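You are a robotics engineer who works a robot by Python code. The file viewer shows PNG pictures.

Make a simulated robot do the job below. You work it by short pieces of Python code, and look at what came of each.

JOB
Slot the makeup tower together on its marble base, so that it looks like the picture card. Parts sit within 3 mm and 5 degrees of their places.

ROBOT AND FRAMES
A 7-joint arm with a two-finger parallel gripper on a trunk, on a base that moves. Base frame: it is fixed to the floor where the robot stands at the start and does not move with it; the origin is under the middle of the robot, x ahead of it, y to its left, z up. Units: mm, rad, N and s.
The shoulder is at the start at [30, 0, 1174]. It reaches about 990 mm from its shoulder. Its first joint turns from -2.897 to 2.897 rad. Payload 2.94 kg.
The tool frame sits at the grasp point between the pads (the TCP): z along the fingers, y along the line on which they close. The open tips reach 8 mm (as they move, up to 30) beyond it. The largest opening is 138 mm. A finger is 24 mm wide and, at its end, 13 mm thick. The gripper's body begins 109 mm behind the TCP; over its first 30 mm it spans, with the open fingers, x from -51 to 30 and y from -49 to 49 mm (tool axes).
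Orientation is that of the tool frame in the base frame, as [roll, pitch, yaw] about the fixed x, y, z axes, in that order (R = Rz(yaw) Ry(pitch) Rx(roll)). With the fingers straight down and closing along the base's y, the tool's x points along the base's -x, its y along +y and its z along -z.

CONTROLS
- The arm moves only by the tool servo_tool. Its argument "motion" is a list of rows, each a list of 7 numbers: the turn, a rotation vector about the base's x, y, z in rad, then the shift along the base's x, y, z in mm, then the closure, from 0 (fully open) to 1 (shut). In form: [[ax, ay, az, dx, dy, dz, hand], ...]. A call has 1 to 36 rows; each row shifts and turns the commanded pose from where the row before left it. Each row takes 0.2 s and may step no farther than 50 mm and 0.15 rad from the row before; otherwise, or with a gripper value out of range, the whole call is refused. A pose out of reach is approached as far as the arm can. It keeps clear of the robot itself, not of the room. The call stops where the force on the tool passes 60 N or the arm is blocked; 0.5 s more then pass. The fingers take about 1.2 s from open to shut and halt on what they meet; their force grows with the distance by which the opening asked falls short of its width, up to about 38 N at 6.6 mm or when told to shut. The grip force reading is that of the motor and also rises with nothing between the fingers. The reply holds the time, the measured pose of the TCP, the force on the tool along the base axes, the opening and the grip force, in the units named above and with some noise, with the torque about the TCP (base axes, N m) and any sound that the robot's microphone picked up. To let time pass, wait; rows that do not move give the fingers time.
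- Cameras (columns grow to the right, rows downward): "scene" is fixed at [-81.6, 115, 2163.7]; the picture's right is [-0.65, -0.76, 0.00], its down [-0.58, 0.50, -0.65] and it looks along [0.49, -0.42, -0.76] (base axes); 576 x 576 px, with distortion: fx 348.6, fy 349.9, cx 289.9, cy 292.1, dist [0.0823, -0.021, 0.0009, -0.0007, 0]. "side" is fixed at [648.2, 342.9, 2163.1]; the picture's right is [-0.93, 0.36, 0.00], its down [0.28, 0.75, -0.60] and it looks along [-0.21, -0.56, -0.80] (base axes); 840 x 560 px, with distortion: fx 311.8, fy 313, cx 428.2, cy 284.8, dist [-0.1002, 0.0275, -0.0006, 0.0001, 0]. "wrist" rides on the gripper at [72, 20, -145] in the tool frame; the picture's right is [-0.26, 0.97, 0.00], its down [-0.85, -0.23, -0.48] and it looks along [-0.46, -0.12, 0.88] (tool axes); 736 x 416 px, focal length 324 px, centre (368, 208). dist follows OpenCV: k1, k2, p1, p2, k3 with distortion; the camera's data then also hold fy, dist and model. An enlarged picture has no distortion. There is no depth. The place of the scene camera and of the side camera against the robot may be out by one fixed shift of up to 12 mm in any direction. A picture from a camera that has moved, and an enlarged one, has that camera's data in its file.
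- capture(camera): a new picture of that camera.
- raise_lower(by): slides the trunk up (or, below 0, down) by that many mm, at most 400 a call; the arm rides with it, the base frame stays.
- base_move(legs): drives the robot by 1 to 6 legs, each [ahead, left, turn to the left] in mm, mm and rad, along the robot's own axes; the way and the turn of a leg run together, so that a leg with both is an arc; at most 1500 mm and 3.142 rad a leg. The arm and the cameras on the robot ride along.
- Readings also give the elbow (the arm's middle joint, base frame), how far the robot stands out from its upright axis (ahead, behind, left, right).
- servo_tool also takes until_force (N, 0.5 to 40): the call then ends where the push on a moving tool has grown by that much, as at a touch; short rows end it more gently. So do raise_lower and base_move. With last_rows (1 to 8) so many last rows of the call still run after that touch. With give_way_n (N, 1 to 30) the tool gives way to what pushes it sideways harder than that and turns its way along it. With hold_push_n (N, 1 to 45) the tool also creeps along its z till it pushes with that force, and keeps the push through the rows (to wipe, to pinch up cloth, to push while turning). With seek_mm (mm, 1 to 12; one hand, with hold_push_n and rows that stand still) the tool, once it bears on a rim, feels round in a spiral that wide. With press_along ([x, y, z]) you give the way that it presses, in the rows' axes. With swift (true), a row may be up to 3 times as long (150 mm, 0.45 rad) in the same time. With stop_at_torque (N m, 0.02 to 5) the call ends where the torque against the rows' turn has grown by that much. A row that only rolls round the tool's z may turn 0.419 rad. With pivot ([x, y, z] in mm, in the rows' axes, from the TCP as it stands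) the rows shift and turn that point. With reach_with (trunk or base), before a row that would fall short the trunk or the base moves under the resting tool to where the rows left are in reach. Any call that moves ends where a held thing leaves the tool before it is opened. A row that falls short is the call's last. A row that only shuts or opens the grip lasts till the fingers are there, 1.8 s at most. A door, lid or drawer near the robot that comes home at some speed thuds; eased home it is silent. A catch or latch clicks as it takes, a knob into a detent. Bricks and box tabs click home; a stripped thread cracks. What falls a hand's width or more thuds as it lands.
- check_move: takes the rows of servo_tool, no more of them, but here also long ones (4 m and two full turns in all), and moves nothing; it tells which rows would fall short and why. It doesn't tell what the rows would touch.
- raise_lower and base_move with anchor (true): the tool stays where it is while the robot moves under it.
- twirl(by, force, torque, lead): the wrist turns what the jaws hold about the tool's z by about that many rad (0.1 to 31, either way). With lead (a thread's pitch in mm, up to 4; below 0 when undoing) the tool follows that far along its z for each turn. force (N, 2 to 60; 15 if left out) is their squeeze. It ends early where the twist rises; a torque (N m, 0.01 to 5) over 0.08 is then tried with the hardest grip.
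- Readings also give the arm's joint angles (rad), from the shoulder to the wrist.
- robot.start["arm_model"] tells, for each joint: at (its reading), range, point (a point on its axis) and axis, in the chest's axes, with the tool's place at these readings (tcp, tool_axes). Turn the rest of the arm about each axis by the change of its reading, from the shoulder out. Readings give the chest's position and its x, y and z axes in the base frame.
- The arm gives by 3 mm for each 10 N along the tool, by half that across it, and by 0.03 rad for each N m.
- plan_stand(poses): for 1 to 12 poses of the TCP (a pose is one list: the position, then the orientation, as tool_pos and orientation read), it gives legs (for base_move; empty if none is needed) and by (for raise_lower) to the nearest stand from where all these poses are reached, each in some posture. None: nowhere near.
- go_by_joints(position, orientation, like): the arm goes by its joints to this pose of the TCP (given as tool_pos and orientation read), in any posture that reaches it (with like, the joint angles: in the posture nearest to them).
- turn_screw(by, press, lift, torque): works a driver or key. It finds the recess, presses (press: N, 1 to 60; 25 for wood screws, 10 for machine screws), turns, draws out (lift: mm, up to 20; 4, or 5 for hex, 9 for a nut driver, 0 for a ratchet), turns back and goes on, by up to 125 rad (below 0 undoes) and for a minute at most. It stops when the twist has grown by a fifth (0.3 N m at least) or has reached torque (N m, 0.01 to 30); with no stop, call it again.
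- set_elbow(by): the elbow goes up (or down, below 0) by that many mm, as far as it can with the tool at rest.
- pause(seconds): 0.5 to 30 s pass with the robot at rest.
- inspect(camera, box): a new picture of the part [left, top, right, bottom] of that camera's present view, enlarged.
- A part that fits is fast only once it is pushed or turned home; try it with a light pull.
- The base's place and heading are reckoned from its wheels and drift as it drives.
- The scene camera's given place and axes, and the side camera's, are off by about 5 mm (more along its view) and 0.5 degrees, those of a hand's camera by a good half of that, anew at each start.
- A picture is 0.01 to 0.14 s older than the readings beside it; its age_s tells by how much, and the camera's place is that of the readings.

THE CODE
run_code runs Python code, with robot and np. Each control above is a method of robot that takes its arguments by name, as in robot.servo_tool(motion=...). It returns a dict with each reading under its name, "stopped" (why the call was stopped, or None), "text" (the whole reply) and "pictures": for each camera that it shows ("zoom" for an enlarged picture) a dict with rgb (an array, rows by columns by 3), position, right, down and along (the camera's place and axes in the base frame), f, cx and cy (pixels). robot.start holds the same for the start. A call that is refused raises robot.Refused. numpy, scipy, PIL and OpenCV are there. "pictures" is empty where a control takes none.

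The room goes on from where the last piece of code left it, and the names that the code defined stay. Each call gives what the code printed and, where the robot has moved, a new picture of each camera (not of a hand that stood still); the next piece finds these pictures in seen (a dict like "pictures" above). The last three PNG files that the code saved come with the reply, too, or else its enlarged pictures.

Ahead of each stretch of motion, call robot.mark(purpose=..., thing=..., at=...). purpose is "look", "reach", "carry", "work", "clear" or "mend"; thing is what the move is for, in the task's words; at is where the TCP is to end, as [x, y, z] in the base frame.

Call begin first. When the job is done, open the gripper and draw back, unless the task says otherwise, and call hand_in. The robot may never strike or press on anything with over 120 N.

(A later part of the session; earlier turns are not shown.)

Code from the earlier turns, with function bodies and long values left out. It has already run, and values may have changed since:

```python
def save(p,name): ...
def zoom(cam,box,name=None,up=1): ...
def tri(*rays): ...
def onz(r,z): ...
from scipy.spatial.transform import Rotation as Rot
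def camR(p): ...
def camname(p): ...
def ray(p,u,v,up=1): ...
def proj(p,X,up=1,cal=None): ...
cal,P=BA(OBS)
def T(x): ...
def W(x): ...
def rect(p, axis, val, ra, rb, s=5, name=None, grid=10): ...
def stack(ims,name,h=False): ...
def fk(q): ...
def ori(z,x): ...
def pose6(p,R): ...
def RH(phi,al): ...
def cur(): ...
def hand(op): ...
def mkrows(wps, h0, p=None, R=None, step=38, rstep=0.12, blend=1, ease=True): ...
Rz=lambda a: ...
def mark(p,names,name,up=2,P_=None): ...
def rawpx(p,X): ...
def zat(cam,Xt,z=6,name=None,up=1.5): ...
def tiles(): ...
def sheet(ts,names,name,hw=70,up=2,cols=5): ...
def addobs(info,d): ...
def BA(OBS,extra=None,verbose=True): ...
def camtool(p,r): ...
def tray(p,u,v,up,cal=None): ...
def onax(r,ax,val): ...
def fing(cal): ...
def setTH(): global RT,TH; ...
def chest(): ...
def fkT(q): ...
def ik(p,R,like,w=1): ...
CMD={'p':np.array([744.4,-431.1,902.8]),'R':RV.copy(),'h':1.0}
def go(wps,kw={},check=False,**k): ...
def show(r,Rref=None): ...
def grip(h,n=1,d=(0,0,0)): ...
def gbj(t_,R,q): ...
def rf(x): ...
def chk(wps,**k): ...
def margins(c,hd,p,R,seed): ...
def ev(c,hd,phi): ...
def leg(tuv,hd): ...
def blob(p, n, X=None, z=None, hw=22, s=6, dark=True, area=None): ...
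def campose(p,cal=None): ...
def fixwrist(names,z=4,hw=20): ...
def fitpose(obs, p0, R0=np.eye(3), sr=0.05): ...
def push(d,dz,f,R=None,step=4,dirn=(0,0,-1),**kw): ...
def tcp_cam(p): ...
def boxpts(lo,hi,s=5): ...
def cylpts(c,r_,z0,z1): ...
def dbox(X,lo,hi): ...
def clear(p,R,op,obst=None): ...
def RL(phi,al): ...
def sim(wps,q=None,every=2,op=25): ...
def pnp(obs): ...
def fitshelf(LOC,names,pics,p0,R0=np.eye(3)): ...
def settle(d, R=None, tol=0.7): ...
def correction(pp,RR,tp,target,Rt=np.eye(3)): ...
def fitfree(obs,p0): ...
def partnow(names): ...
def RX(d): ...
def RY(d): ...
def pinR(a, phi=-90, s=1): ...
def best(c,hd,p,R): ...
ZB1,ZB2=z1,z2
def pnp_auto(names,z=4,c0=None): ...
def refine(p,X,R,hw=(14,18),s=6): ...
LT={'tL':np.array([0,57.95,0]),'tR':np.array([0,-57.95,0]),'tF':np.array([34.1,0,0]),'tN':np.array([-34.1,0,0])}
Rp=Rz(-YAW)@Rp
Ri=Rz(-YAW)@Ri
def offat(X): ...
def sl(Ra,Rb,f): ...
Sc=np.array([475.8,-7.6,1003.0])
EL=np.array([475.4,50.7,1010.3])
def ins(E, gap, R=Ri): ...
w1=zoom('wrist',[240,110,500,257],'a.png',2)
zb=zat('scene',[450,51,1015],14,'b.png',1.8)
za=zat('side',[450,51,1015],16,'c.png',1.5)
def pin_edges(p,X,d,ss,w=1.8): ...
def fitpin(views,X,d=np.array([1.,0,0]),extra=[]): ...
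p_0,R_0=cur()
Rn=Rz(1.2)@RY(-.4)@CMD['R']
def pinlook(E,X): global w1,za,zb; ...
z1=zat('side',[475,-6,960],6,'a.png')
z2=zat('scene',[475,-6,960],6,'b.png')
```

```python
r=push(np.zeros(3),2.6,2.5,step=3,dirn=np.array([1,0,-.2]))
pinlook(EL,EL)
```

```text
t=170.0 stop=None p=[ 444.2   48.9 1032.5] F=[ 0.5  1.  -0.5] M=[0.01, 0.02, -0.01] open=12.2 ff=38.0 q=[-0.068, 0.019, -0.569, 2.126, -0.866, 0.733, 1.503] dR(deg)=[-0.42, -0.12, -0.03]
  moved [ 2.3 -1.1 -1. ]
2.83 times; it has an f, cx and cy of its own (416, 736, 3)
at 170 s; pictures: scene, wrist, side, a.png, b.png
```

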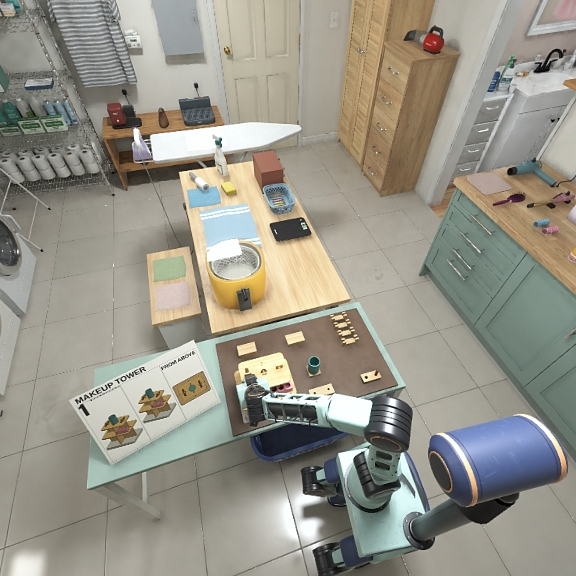

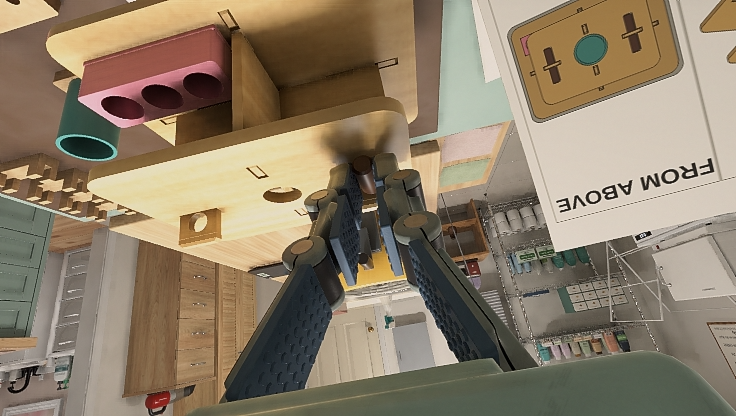

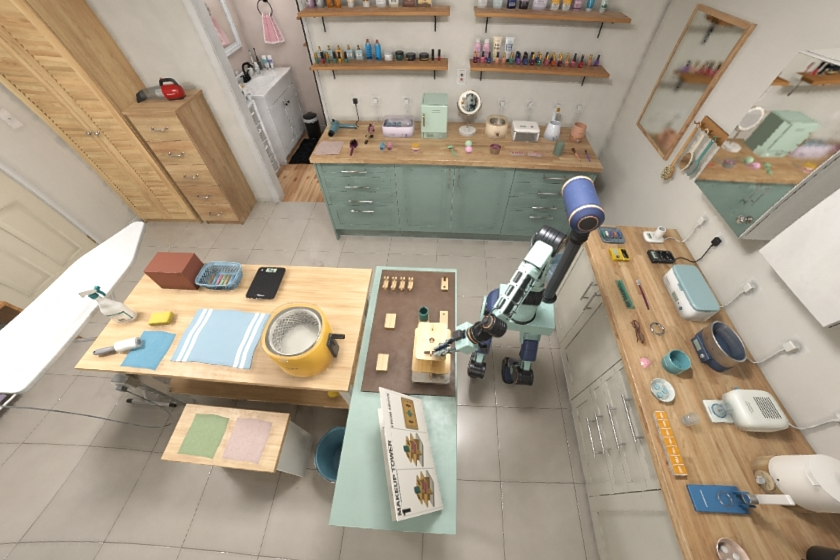

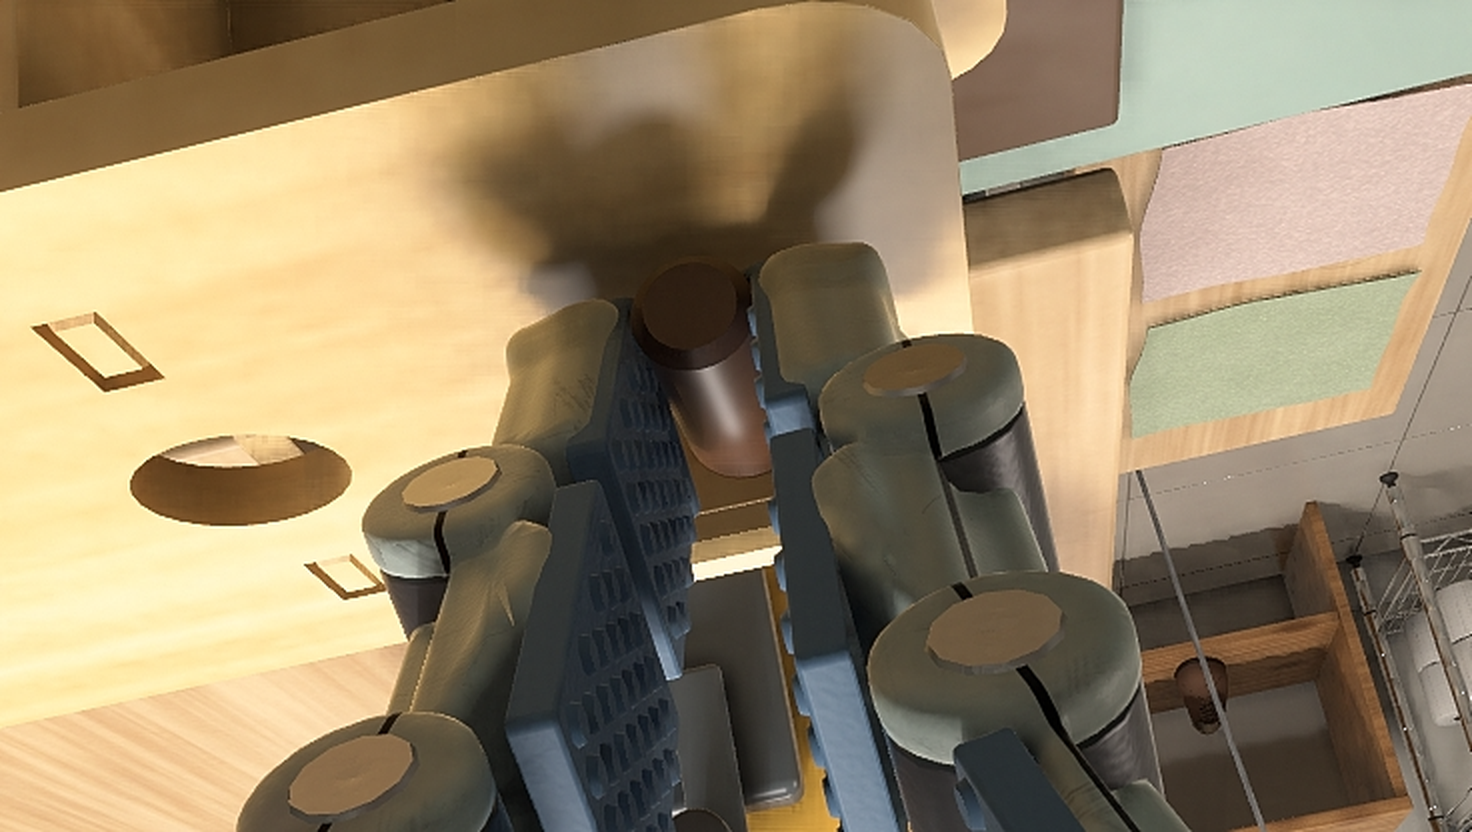

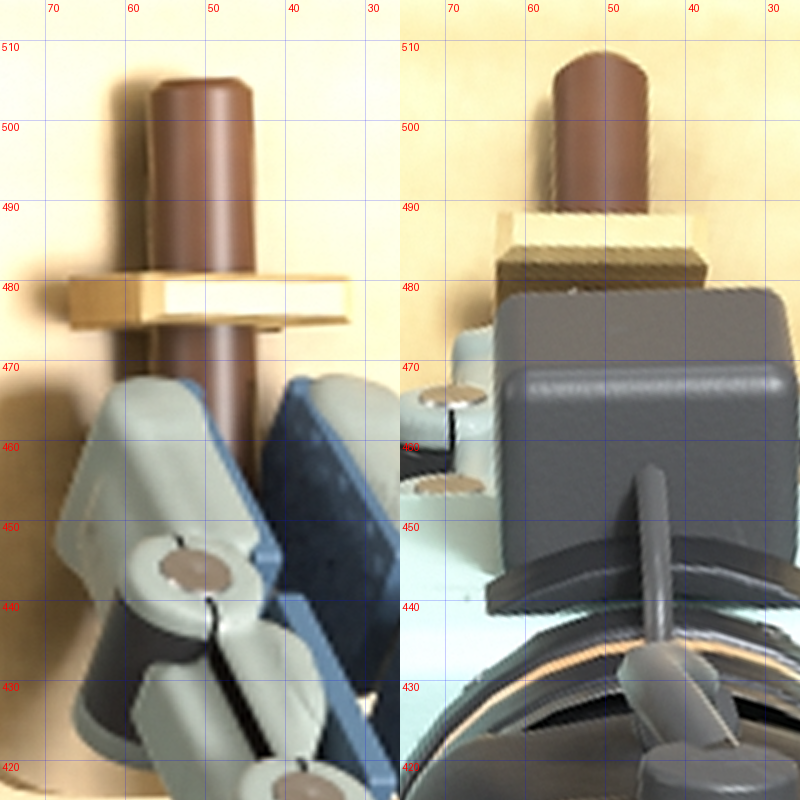

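```python
r=push(np.zeros(3),1.6,2.5,step=3,dirn=np.array([1,0,-.15]))
robot.mark(purpose="clear",thing="first pin",at=[float(a) for a in W(cur()[0]+[-22,0,26])])
r=grip(hand(24),0)
assert r['opening']>20
pinlook(EL,EL)
g2=np.array([424.3,-400.8-44,857.2])
robot.mark(purpose="reach",thing="second pin",at=[float(a) for a in W(g2)])
c=CMD['p'];hv=g2+[1.5,-.5,.8]-Rp[:,2]*14
wps=[(c+[-20,0,26],CMD['R'],hand(24),20),(np.array([408,-20,1078.]),sl(Rp,Ri,.92),hand(24)),(np.array([402,-140,1078.]),sl(Rp,Ri,.7),hand(24)),(np.array([412,-300,1020.]),sl(Rp,Ri,.33),hand(24)),(hv+[-1,30,45],sl(Rp,Ri,.03),hand(24)),(hv-Rp[:,2]*12,Rp,hand(24),25),(hv,Rp,hand(24),12)]
r=go(wps,check=True)
w1=zoom('wrist',[240,90,500,237],'a.png',2)
zb=zat('scene',[430,-465,850],20,'c.png',1.8)
```

```text
t=170.6 stop=None p=[ 446.1   48.9 1033.2] F=[-0.1  0.3  0.2] M=[0.03, 0.03, 0.01] open=12.2 ff=38.1 q=[-0.065, 0.023, -0.572, 2.124, -0.866, 0.726, 1.497] dR(deg)=[-0.46, -0.12, -0.01]
  moved [ 1.9 -0.1  0.7]
t=171.2 stop=None p=[ 446.3   48.7 1033.3] F=[ 0.   0.  -0.1] M=[0.01, 0.02, 0.02] open=24.6 ff=0.0 q=[-0.065, 0.023, -0.572, 2.124, -0.866, 0.726, 1.497] dR(deg)=[-0.37, -0.12, 0.06]
   mean force : [0.15, 0.75, -0.03]
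2.83 times; it has an f, cx and cy of its own (416, 736, 3)
t=176.4 stop=None p=[ 425.5 -435.   866.7] F=[ 0.1  0.2 -0.2] M=[0.02, -0.01, -0.03] open=24.6 ff=0.1 q=[-0.888, -0.744, -2.149, 2.253, -1.513, 1.485, -0.41] dR(deg)=[0.44, -0.06, 0.41]
   meas-cmd [-0.4 -0.5 -0.3]
2.83 times; it has an f, cx and cy of its own (416, 736, 3)
at 176 s; pictures: scene, wrist, side, b.png, a.png, c.png
```

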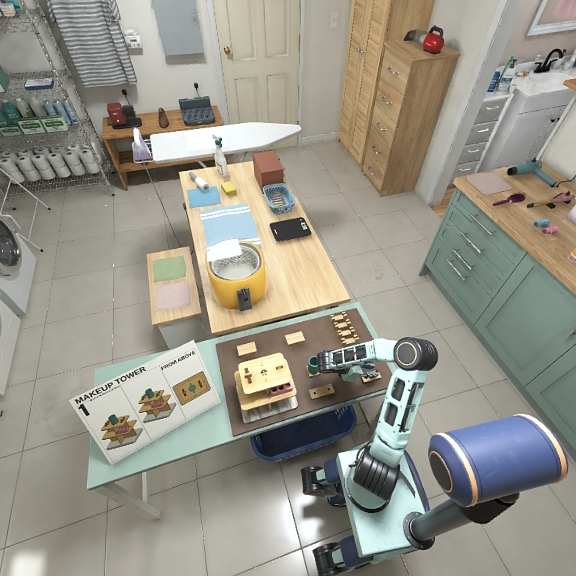

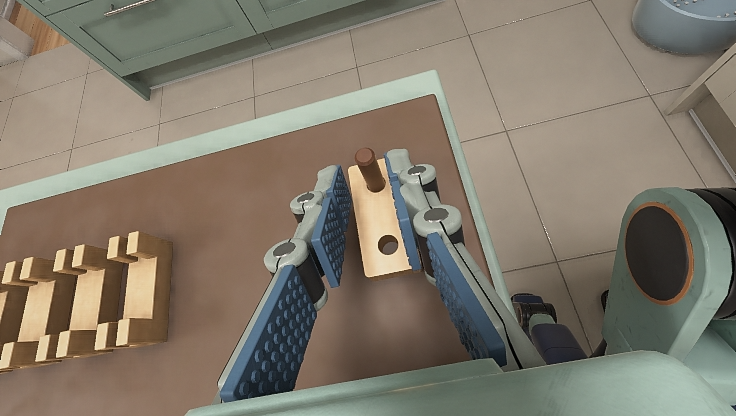

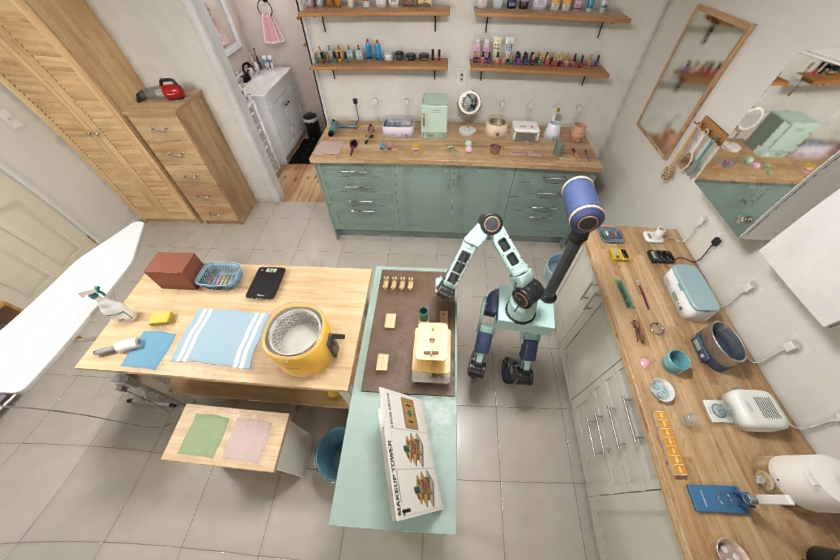

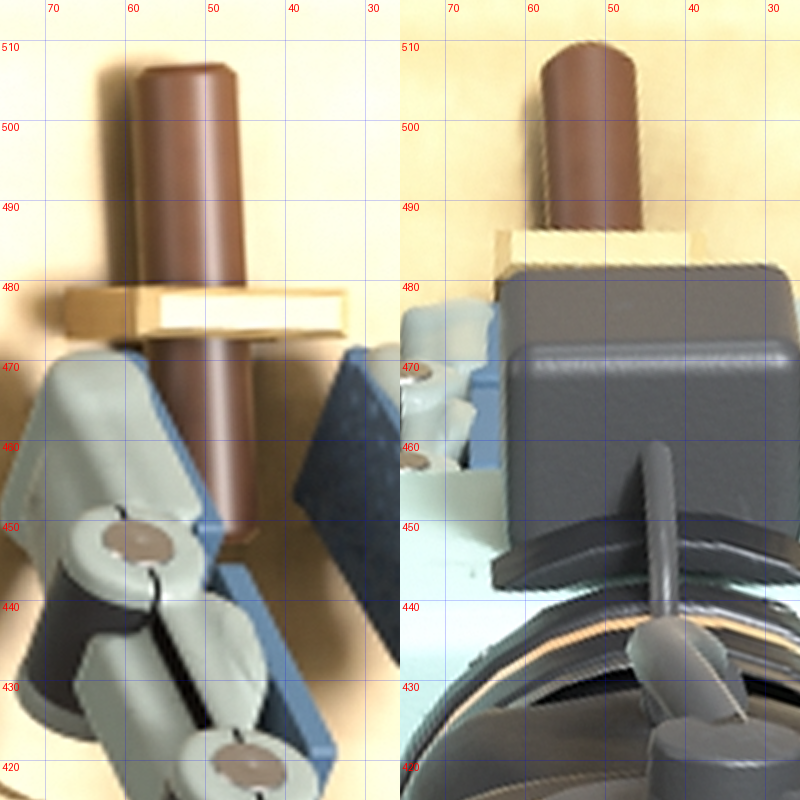

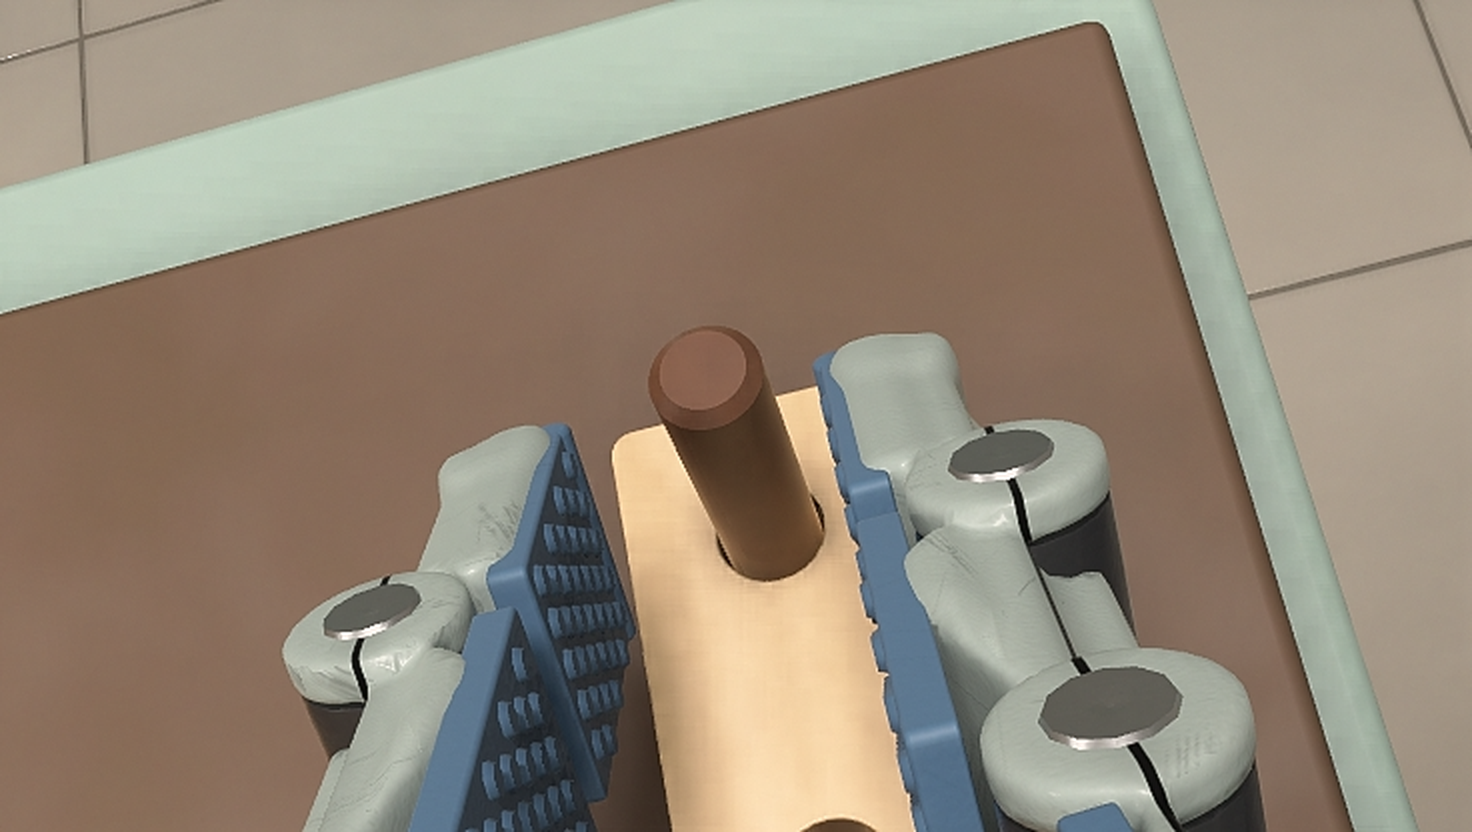

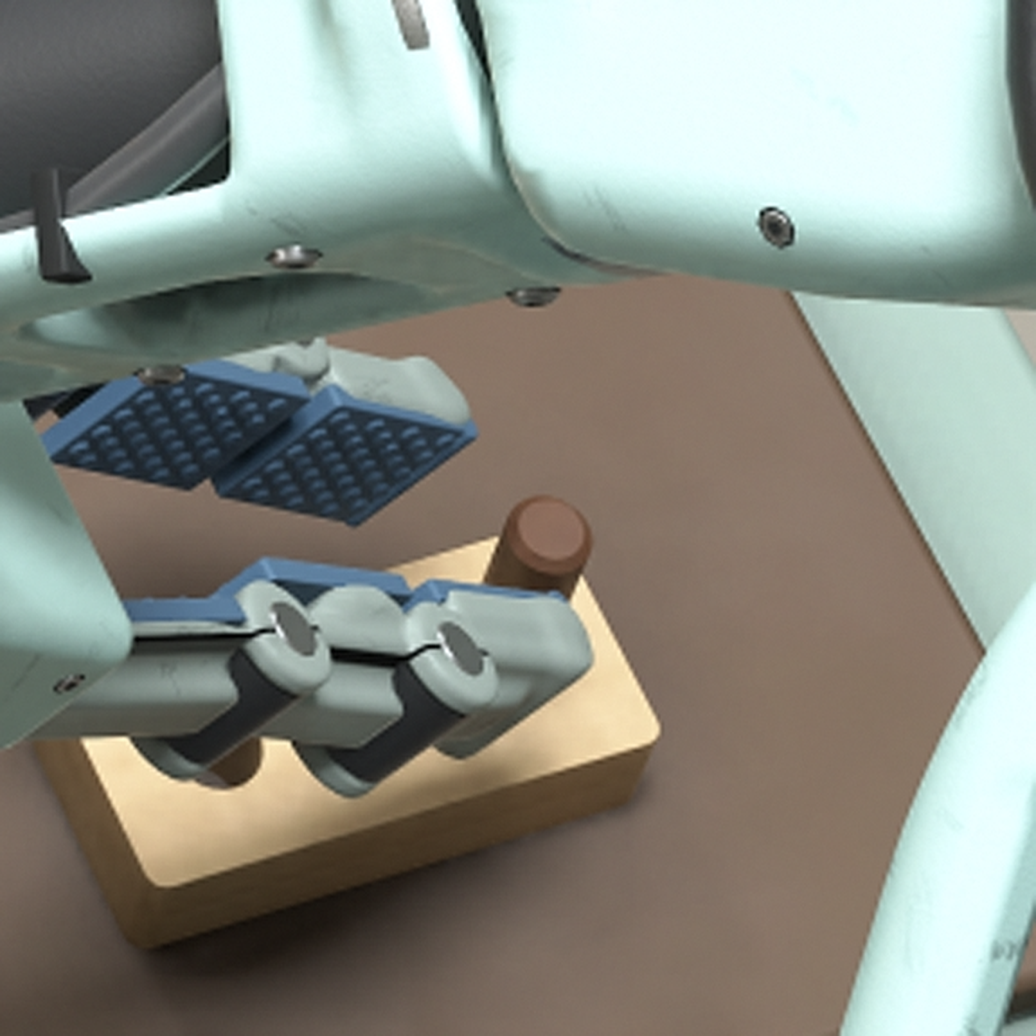

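```python
w2=zat('wrist',T(P['p1b']),4,'c.png',1)
zc=zat('scene',[475,-6,1010],9);zd=zat('side',[475,-6,1010],8)
stack([rect(zd,'z',1009.7,(85,-100),(525,425),6),rect(zc,'z',1009.7,(85,-100),(525,425),6)],'a.png')
pp,RR=fitshelf(LT,['tF','tN'],[zc,zd],Sc)
ss=np.r_[np.arange(-26,-8,3.),np.arange(16,27,3.)]
X,d=fitpin([(zd,ss),(zc,ss)],[477,51,1009.7])
wf=robot.capture(camera='wrist')['pictures']['wrist']
pnp([('p2',w1,702,370,2),('p2b',w1,770,530,2),('p1b',wf,388,244,1)])
tp,tR=tcp_cam(w1);p,R=cur();print(tp,tp-p,np.degrees(Rot.from_matrix(tR@pinR(40)[0].T).as_rotvec()))
for n,a,b in [('p2',(702,370),(551,528)),('pad +x tip',(568,425),(478,434)),('pad -x tip',(636,634),(355,527)),('near pad +x tip',(812,362),(562,593))]:
    x,e=tri(ray(w1,*a,2),ray(zb,*b,1.8));x=T(x);print(n,x,round(e,2),'tool',tR.T@(x-tp))
```

```text
pos [475.47, -7.07, 1003.24] rot deg [0.0, 0.16, -0.47] res [0.6, 0.9, 0.7, 0.8]
pos [475.49, -7.08, 1003.19] rot deg [-0.0, 0.02, -0.41] res [0.6, 0.9, 0.7, 0.8]
axis at [477.0, 51.68, 1008.87] yaw,rise deg [2.28, 0.51] r 6.67 40 rms 0.04
view corr [-0.8  0.9 -2.1] [-0.28, 0.14, -0.04] res [0.1, 0.12, 0.02]
[ 425.7 -434.5  865.8] [ 0.2  0.5 -0.9] [0.1 0.2 0. ]
p2 [ 424.6 -467.5  855.6] 0.36 tool [13.4  1.1 31.8]
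pad +x tip [ 437.8 -461.3  862.4] 0.53 tool [ 14.7 -12.1  22.7]
pad -x tip [ 437.4 -445.6  845.1] 0.27 tool [ -8.7 -11.8  21.8]
near pad +x tip [ 413.5 -462.8  859.8] 0.34 tool [13.5 12.2 25.6]
at 176 s; pictures: c.png, a.png
```

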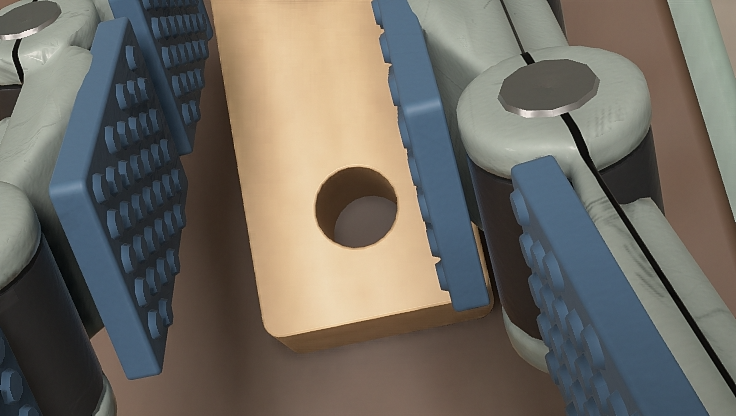

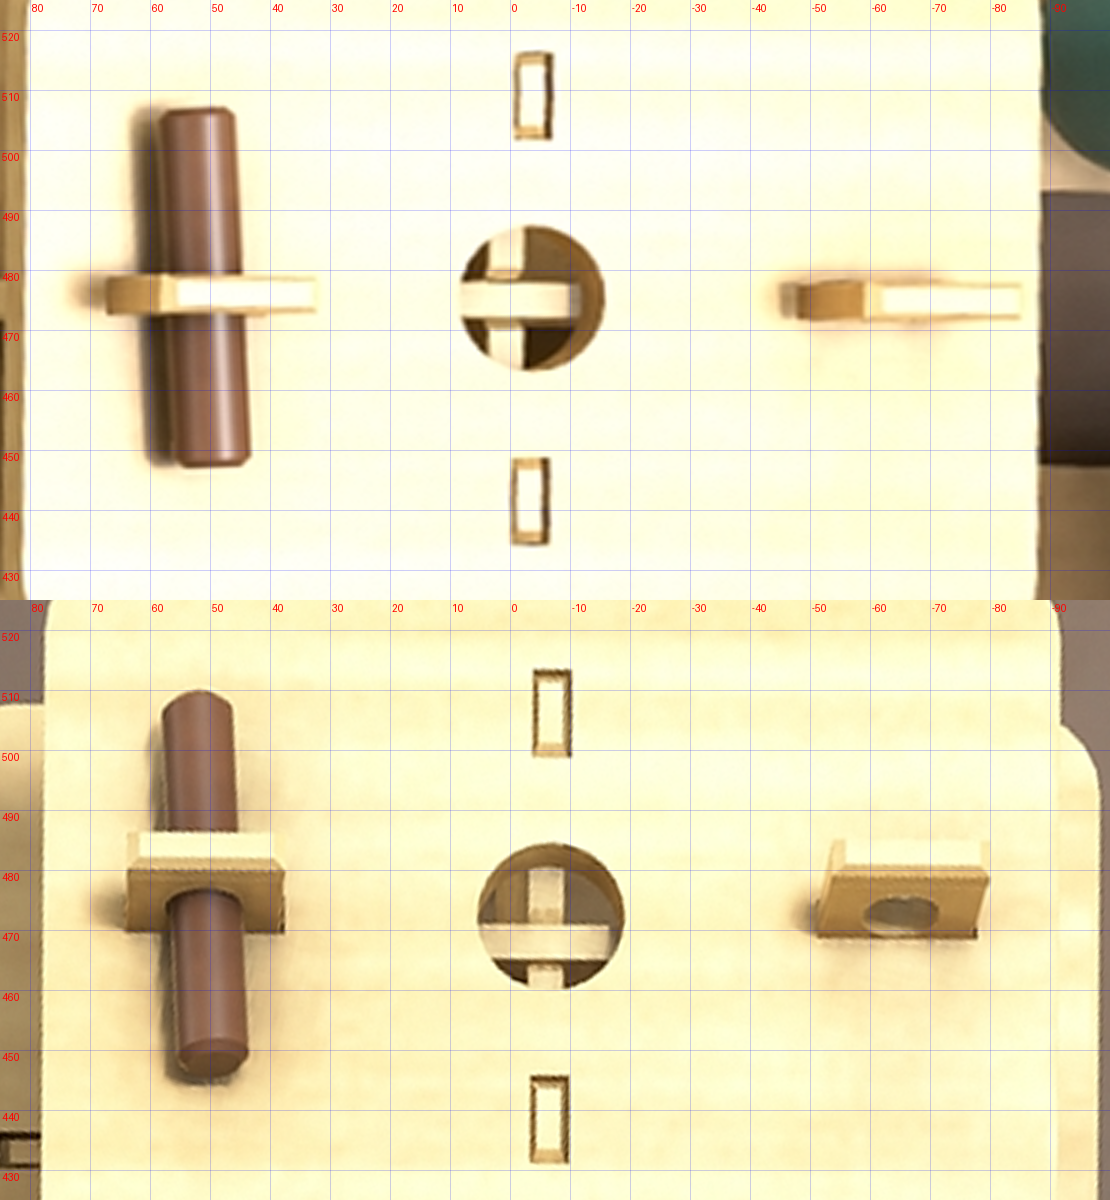

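```python
Sc=np.array([475.5,-7.05,1003.1]);ER=np.array([475.0,-64.9,1010.3])
p_0=cur()[0];d=np.array([-.9,-10.7,-10.6])
r=go([(CMD['p']+d,CMD['R'],hand(18),10)])
e=p_0+d-cur()[0];print('left over',e)
if abs(e[1])<.9 and abs(e[0])<1.3 and abs(e[2])<1.5:
    r=grip(1,1)
w1=zoom('wrist',[240,90,500,237],'a.png',2)
zb=zat('scene',[430,-474,850],20,'b.png',1.8)
```

```text
t=177.5 stop=None p=[ 424.1 -445.6  856.5] F=[ 0.8 -0.1  0. ] M=[-0.0, -0.02, 0.01] open=19.8 ff=0.0 q=[-0.885, -0.768, -2.18, 2.257, -1.553, 1.48, -0.398] dR(deg)=[0.1, 0.02, 0.49]
   meas-cmd [-0.9 -0.3  0.1]
left over [ 0.5 -0.2 -0.4]
t=178.4 stop=None p=[ 424.3 -445.7  856.5] F=[-0.4 -0.2  0.4] M=[0.04, -0.02, 0.03] open=12.2 ff=37.8 q=[-0.885, -0.768, -2.18, 2.255, -1.553, 1.48, -0.4] dR(deg)=[0.1, 0.02, 0.49]
   mean force : [0.13, 0.29, 0.1]
2.83 times; it has an f, cx and cy of its own (416, 736, 3)
at 178 s; pictures: scene, wrist, side, a.png, b.png
```

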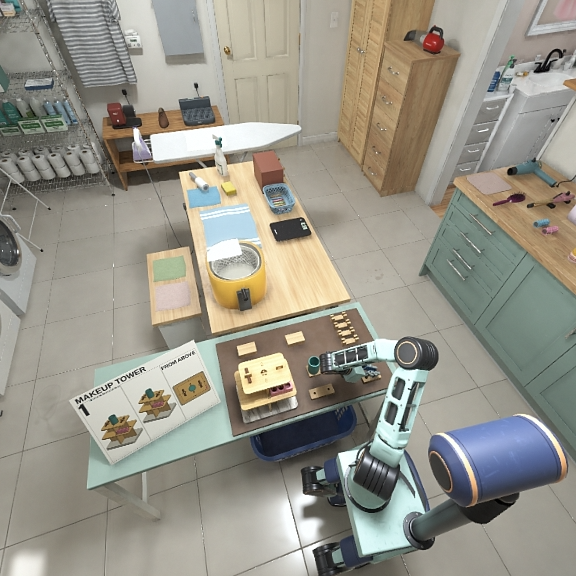

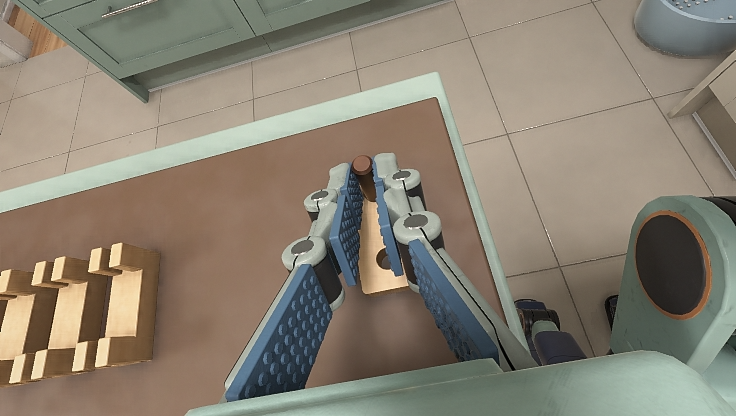

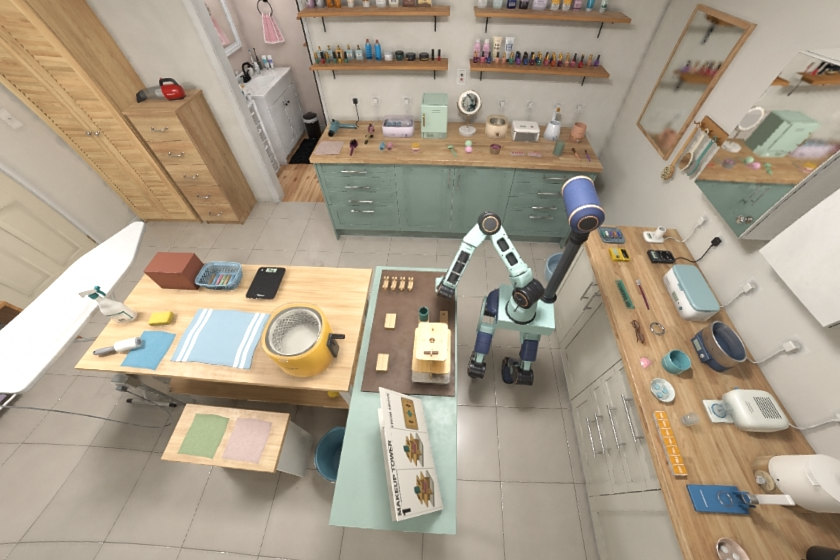

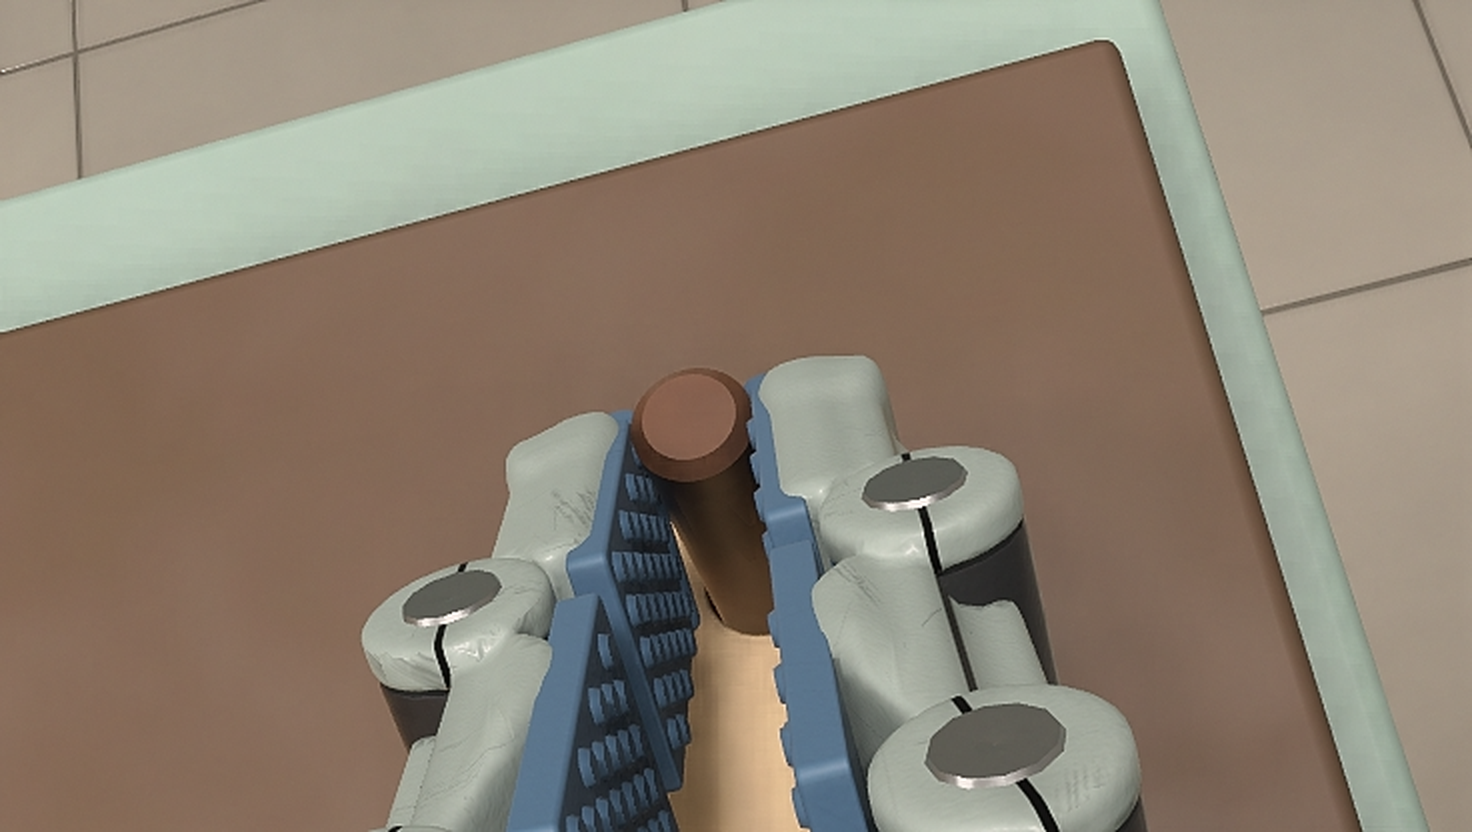

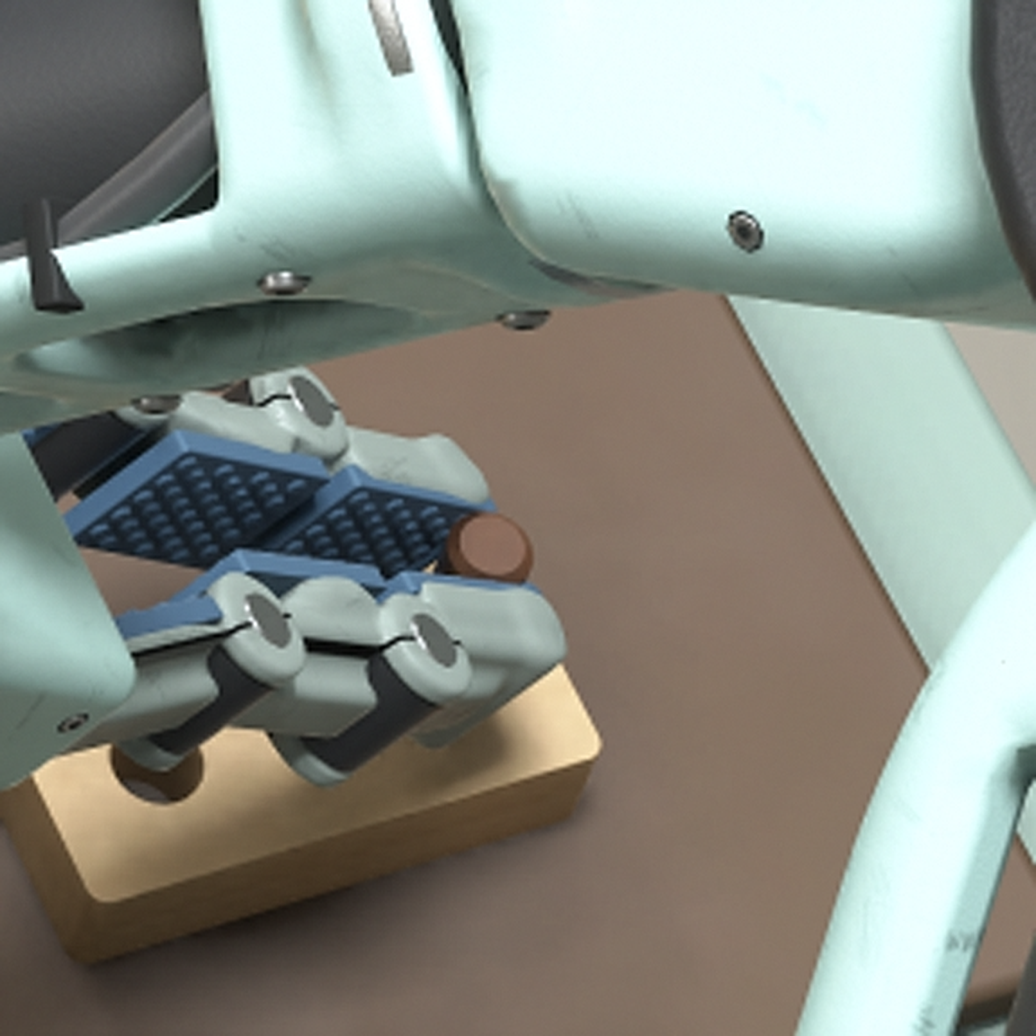

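```python
Ri2=Rz(.9)@RY(-.4)@Ri
c=CMD['p'];hv=np.array([402.,-66.3,1038.5])
wps=[(c+[0,0,26],CMD['R'],1,14),(c+[-2,10,80],sl(Rp,Ri2,.05),1),(np.array([420,-330,1020.]),sl(Rp,Ri2,.36),1),(np.array([412,-190,1075.]),sl(Rp,Ri2,.75),1),(hv+[0,-22,24],Ri2,1),(hv,Ri2,1,18)]
t=chk(wps);q=sim(wps,op=12)
if 'every row' in t:
    robot.mark(purpose="carry",thing="second pin",at=[float(a) for a in W([443,-66,1032.6])])
    r=go(wps)
    pinlook(ER,ER+[0,0,5])
    mark(za,[],'c.png',1.3)
```

```text
23 every row is in reach
0 [ 424.9 -445.3  863.3] [-0.88, -0.75, -2.17, 2.25, -1.54, 1.48, -0.41] 0.0 pin2 (0.0, 'tip')
2 [ 424.1 -441.1  904.9] [-0.8, -0.64, -2.06, 2.25, -1.43, 1.46, -0.49] 0.0 pin2 (24.0, 'tip')
4 [ 422.3 -413.3  953.8] [-0.64, -0.49, -1.87, 2.2, -1.21, 1.39, -0.52] 0.0 pin2 (79.9, 'tip')
6 [ 421.3 -374.9  984.3] [-0.47, -0.39, -1.66, 2.16, -1.01, 1.33, -0.46] 0.0 pin2 (127.8, 'tip')
8 [ 420.2 -336.5 1014.8] [-0.25, -0.4, -1.38, 2.13, -0.88, 1.34, -0.35] 0.0 cup (162.3, 'tip')
10 [ 418.1 -296.3 1033.2] [-0.12, -0.45, -1.16, 2.13, -0.81, 1.33, -0.15] 0.0 cup (154.5, 'tip')
12 [ 415.8 -255.7 1049.2] [-0.04, -0.5, -0.99, 2.15, -0.77, 1.28, 0.08] 0.0 top (138.9, 'fing')
14 [ 413.4 -215.2 1065.1] [0.03, -0.54, -0.83, 2.19, -0.76, 1.21, 0.34] 0.0 top (108.8, 'tip')
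16 [ 410.3 -172.5 1072.9] [0.08, -0.55, -0.68, 2.26, -0.78, 1.1, 0.64] 0.0 top (74.3, 'tip')
18 [ 405.8 -126.5 1067.2] [0.14, -0.51, -0.54, 2.35, -0.85, 0.96, 1.01] 0.0 top (35.8, 'tip')
20 [ 402.   -84.3 1058.1] [0.18, -0.43, -0.39, 2.42, -0.96, 0.85, 1.41] 0.0 top (25.0, 'tip')
22 [ 402.   -66.3 1038.5] [0.18, -0.35, -0.38, 2.43, -0.99, 0.79, 1.5] 0.0 top (5.5, 'tip')
t=183.4 stop=None p=[ 400.8  -65.7 1035.7] F=[ 0.8 -0.3  0. ] M=[0.04, -0.02, -0.02] open=12.2 ff=37.8 q=[0.066, -0.363, -0.454, 2.429, -1.03, 0.834, 1.538] dR(deg)=[-0.33, -0.17, 0.11]
   meas-cmd [-1.2  0.6 -2.8]
2.83 times; it has an f, cx and cy of its own (416, 736, 3)
at 183 s; pictures: scene, wrist, side, a.png, b.png, c.png
```

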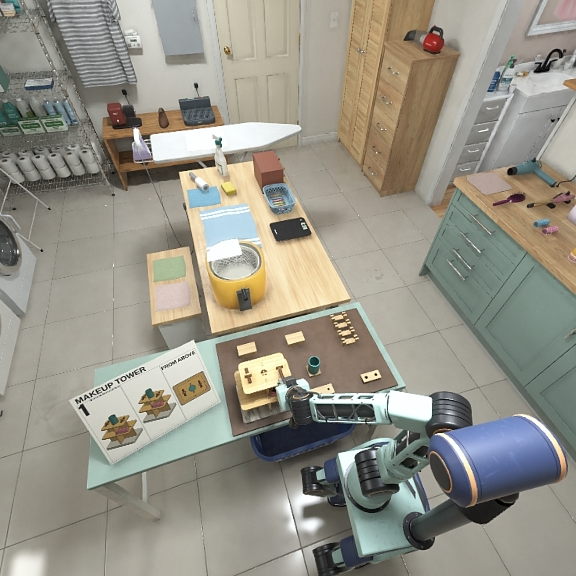

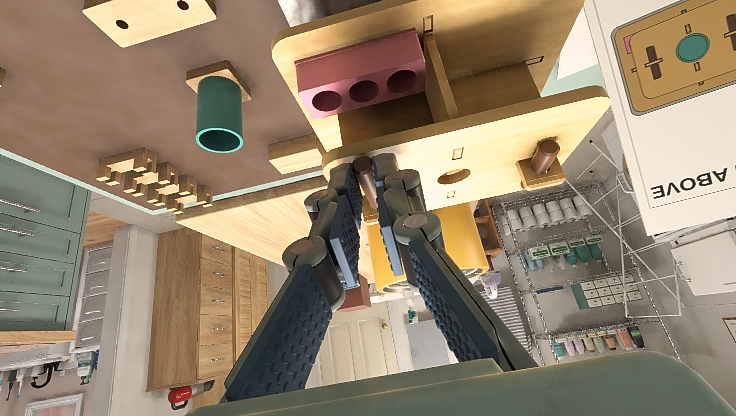

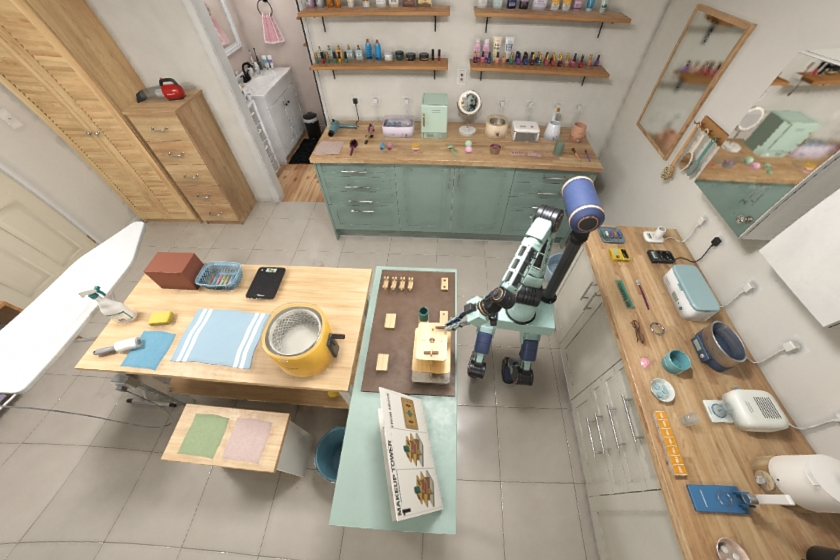

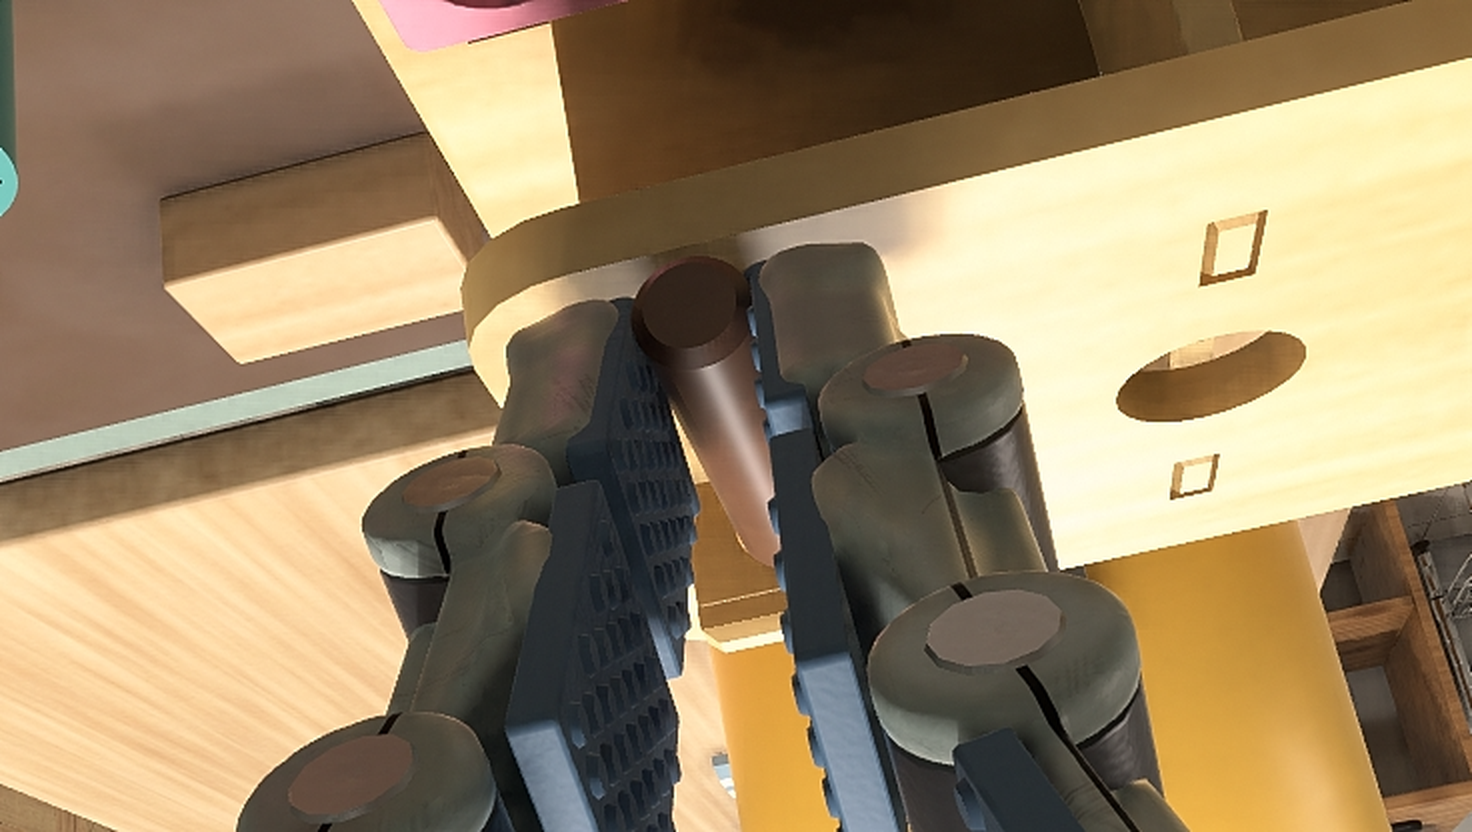

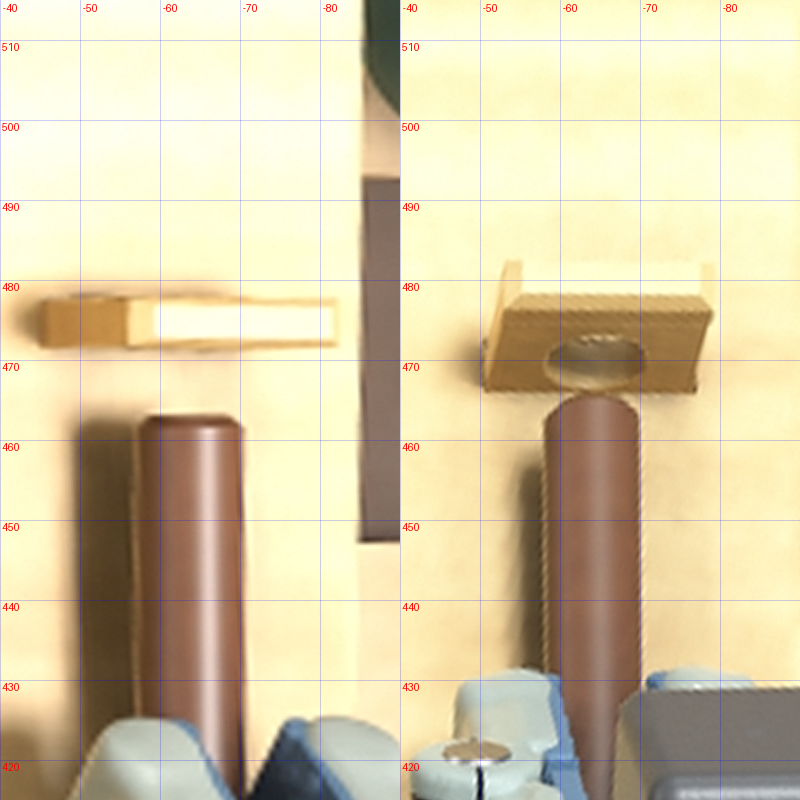

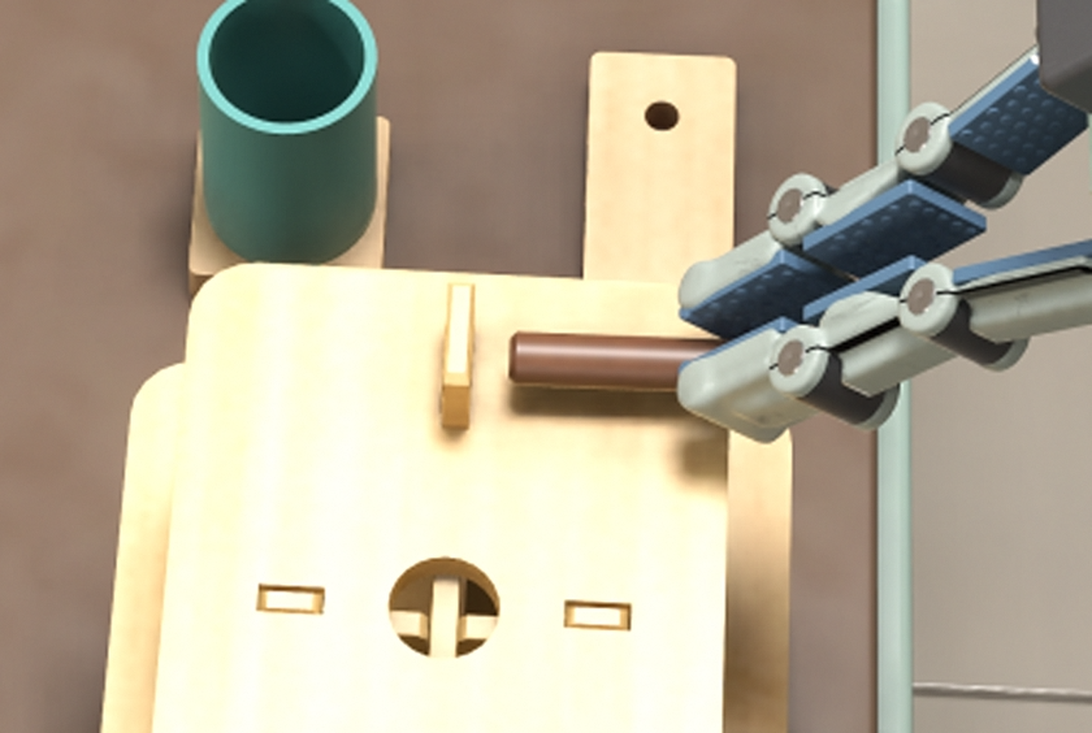

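```python
X,d=fitpin([(za,np.arange(-33,-3,3.)),(zb,np.arange(-28,-3,3.))],[463,-64,1014.3])
p_0,R_0=cur()
dd=np.array([3.5,ER[1]-X[1],1010.2-X[2]]);print(dd)
r=go([(CMD['p']+dd,CMD['R'],1,3)],kw=dict(until_force=3),ease=False)
print('moved',cur()[0]-p_0,np.degrees(Rot.from_matrix(cur()[1]@R_0.T).as_rotvec()))
pinlook(ER,ER)
X,d=fitpin([(za,np.arange(-33,-3,3.)),(zb,np.arange(-28,-3,3.))],[467,-64.9,1010.4])
rect(zb,'u',472,(-45,-85),(1030,998),12,'c.png',grid=5)
```

```text
axis at [463.0, -63.99, 1014.82] yaw,rise deg [0.58, 0.25] r 5.73 38 rms 0.04
[ 3.5 -0.9 -4.6]
t=184.1 stop=None p=[ 405.5  -65.8 1034.8] F=[0.3 0.5 0.8] M=[0.02, -0.02, -0.01] open=12.2 ff=37.3 q=[0.073, -0.353, -0.468, 2.433, -1.038, 0.813, 1.538] dR(deg)=[-0.37, -0.17, 0.02]
   meas-cmd [0.  1.4 0.9]
moved [ 4.7 -0.1 -0.9] [-0.  -0.  -0.1]
2.83 times; it has an f, cx and cy of its own (416, 736, 3)
axis at [467.0, -65.06, 1011.43] yaw,rise deg [0.76, 0.33] r 5.71 38 rms 0.05
at 184 s; pictures: scene, wrist, side, a.png, b.png, c.png
```

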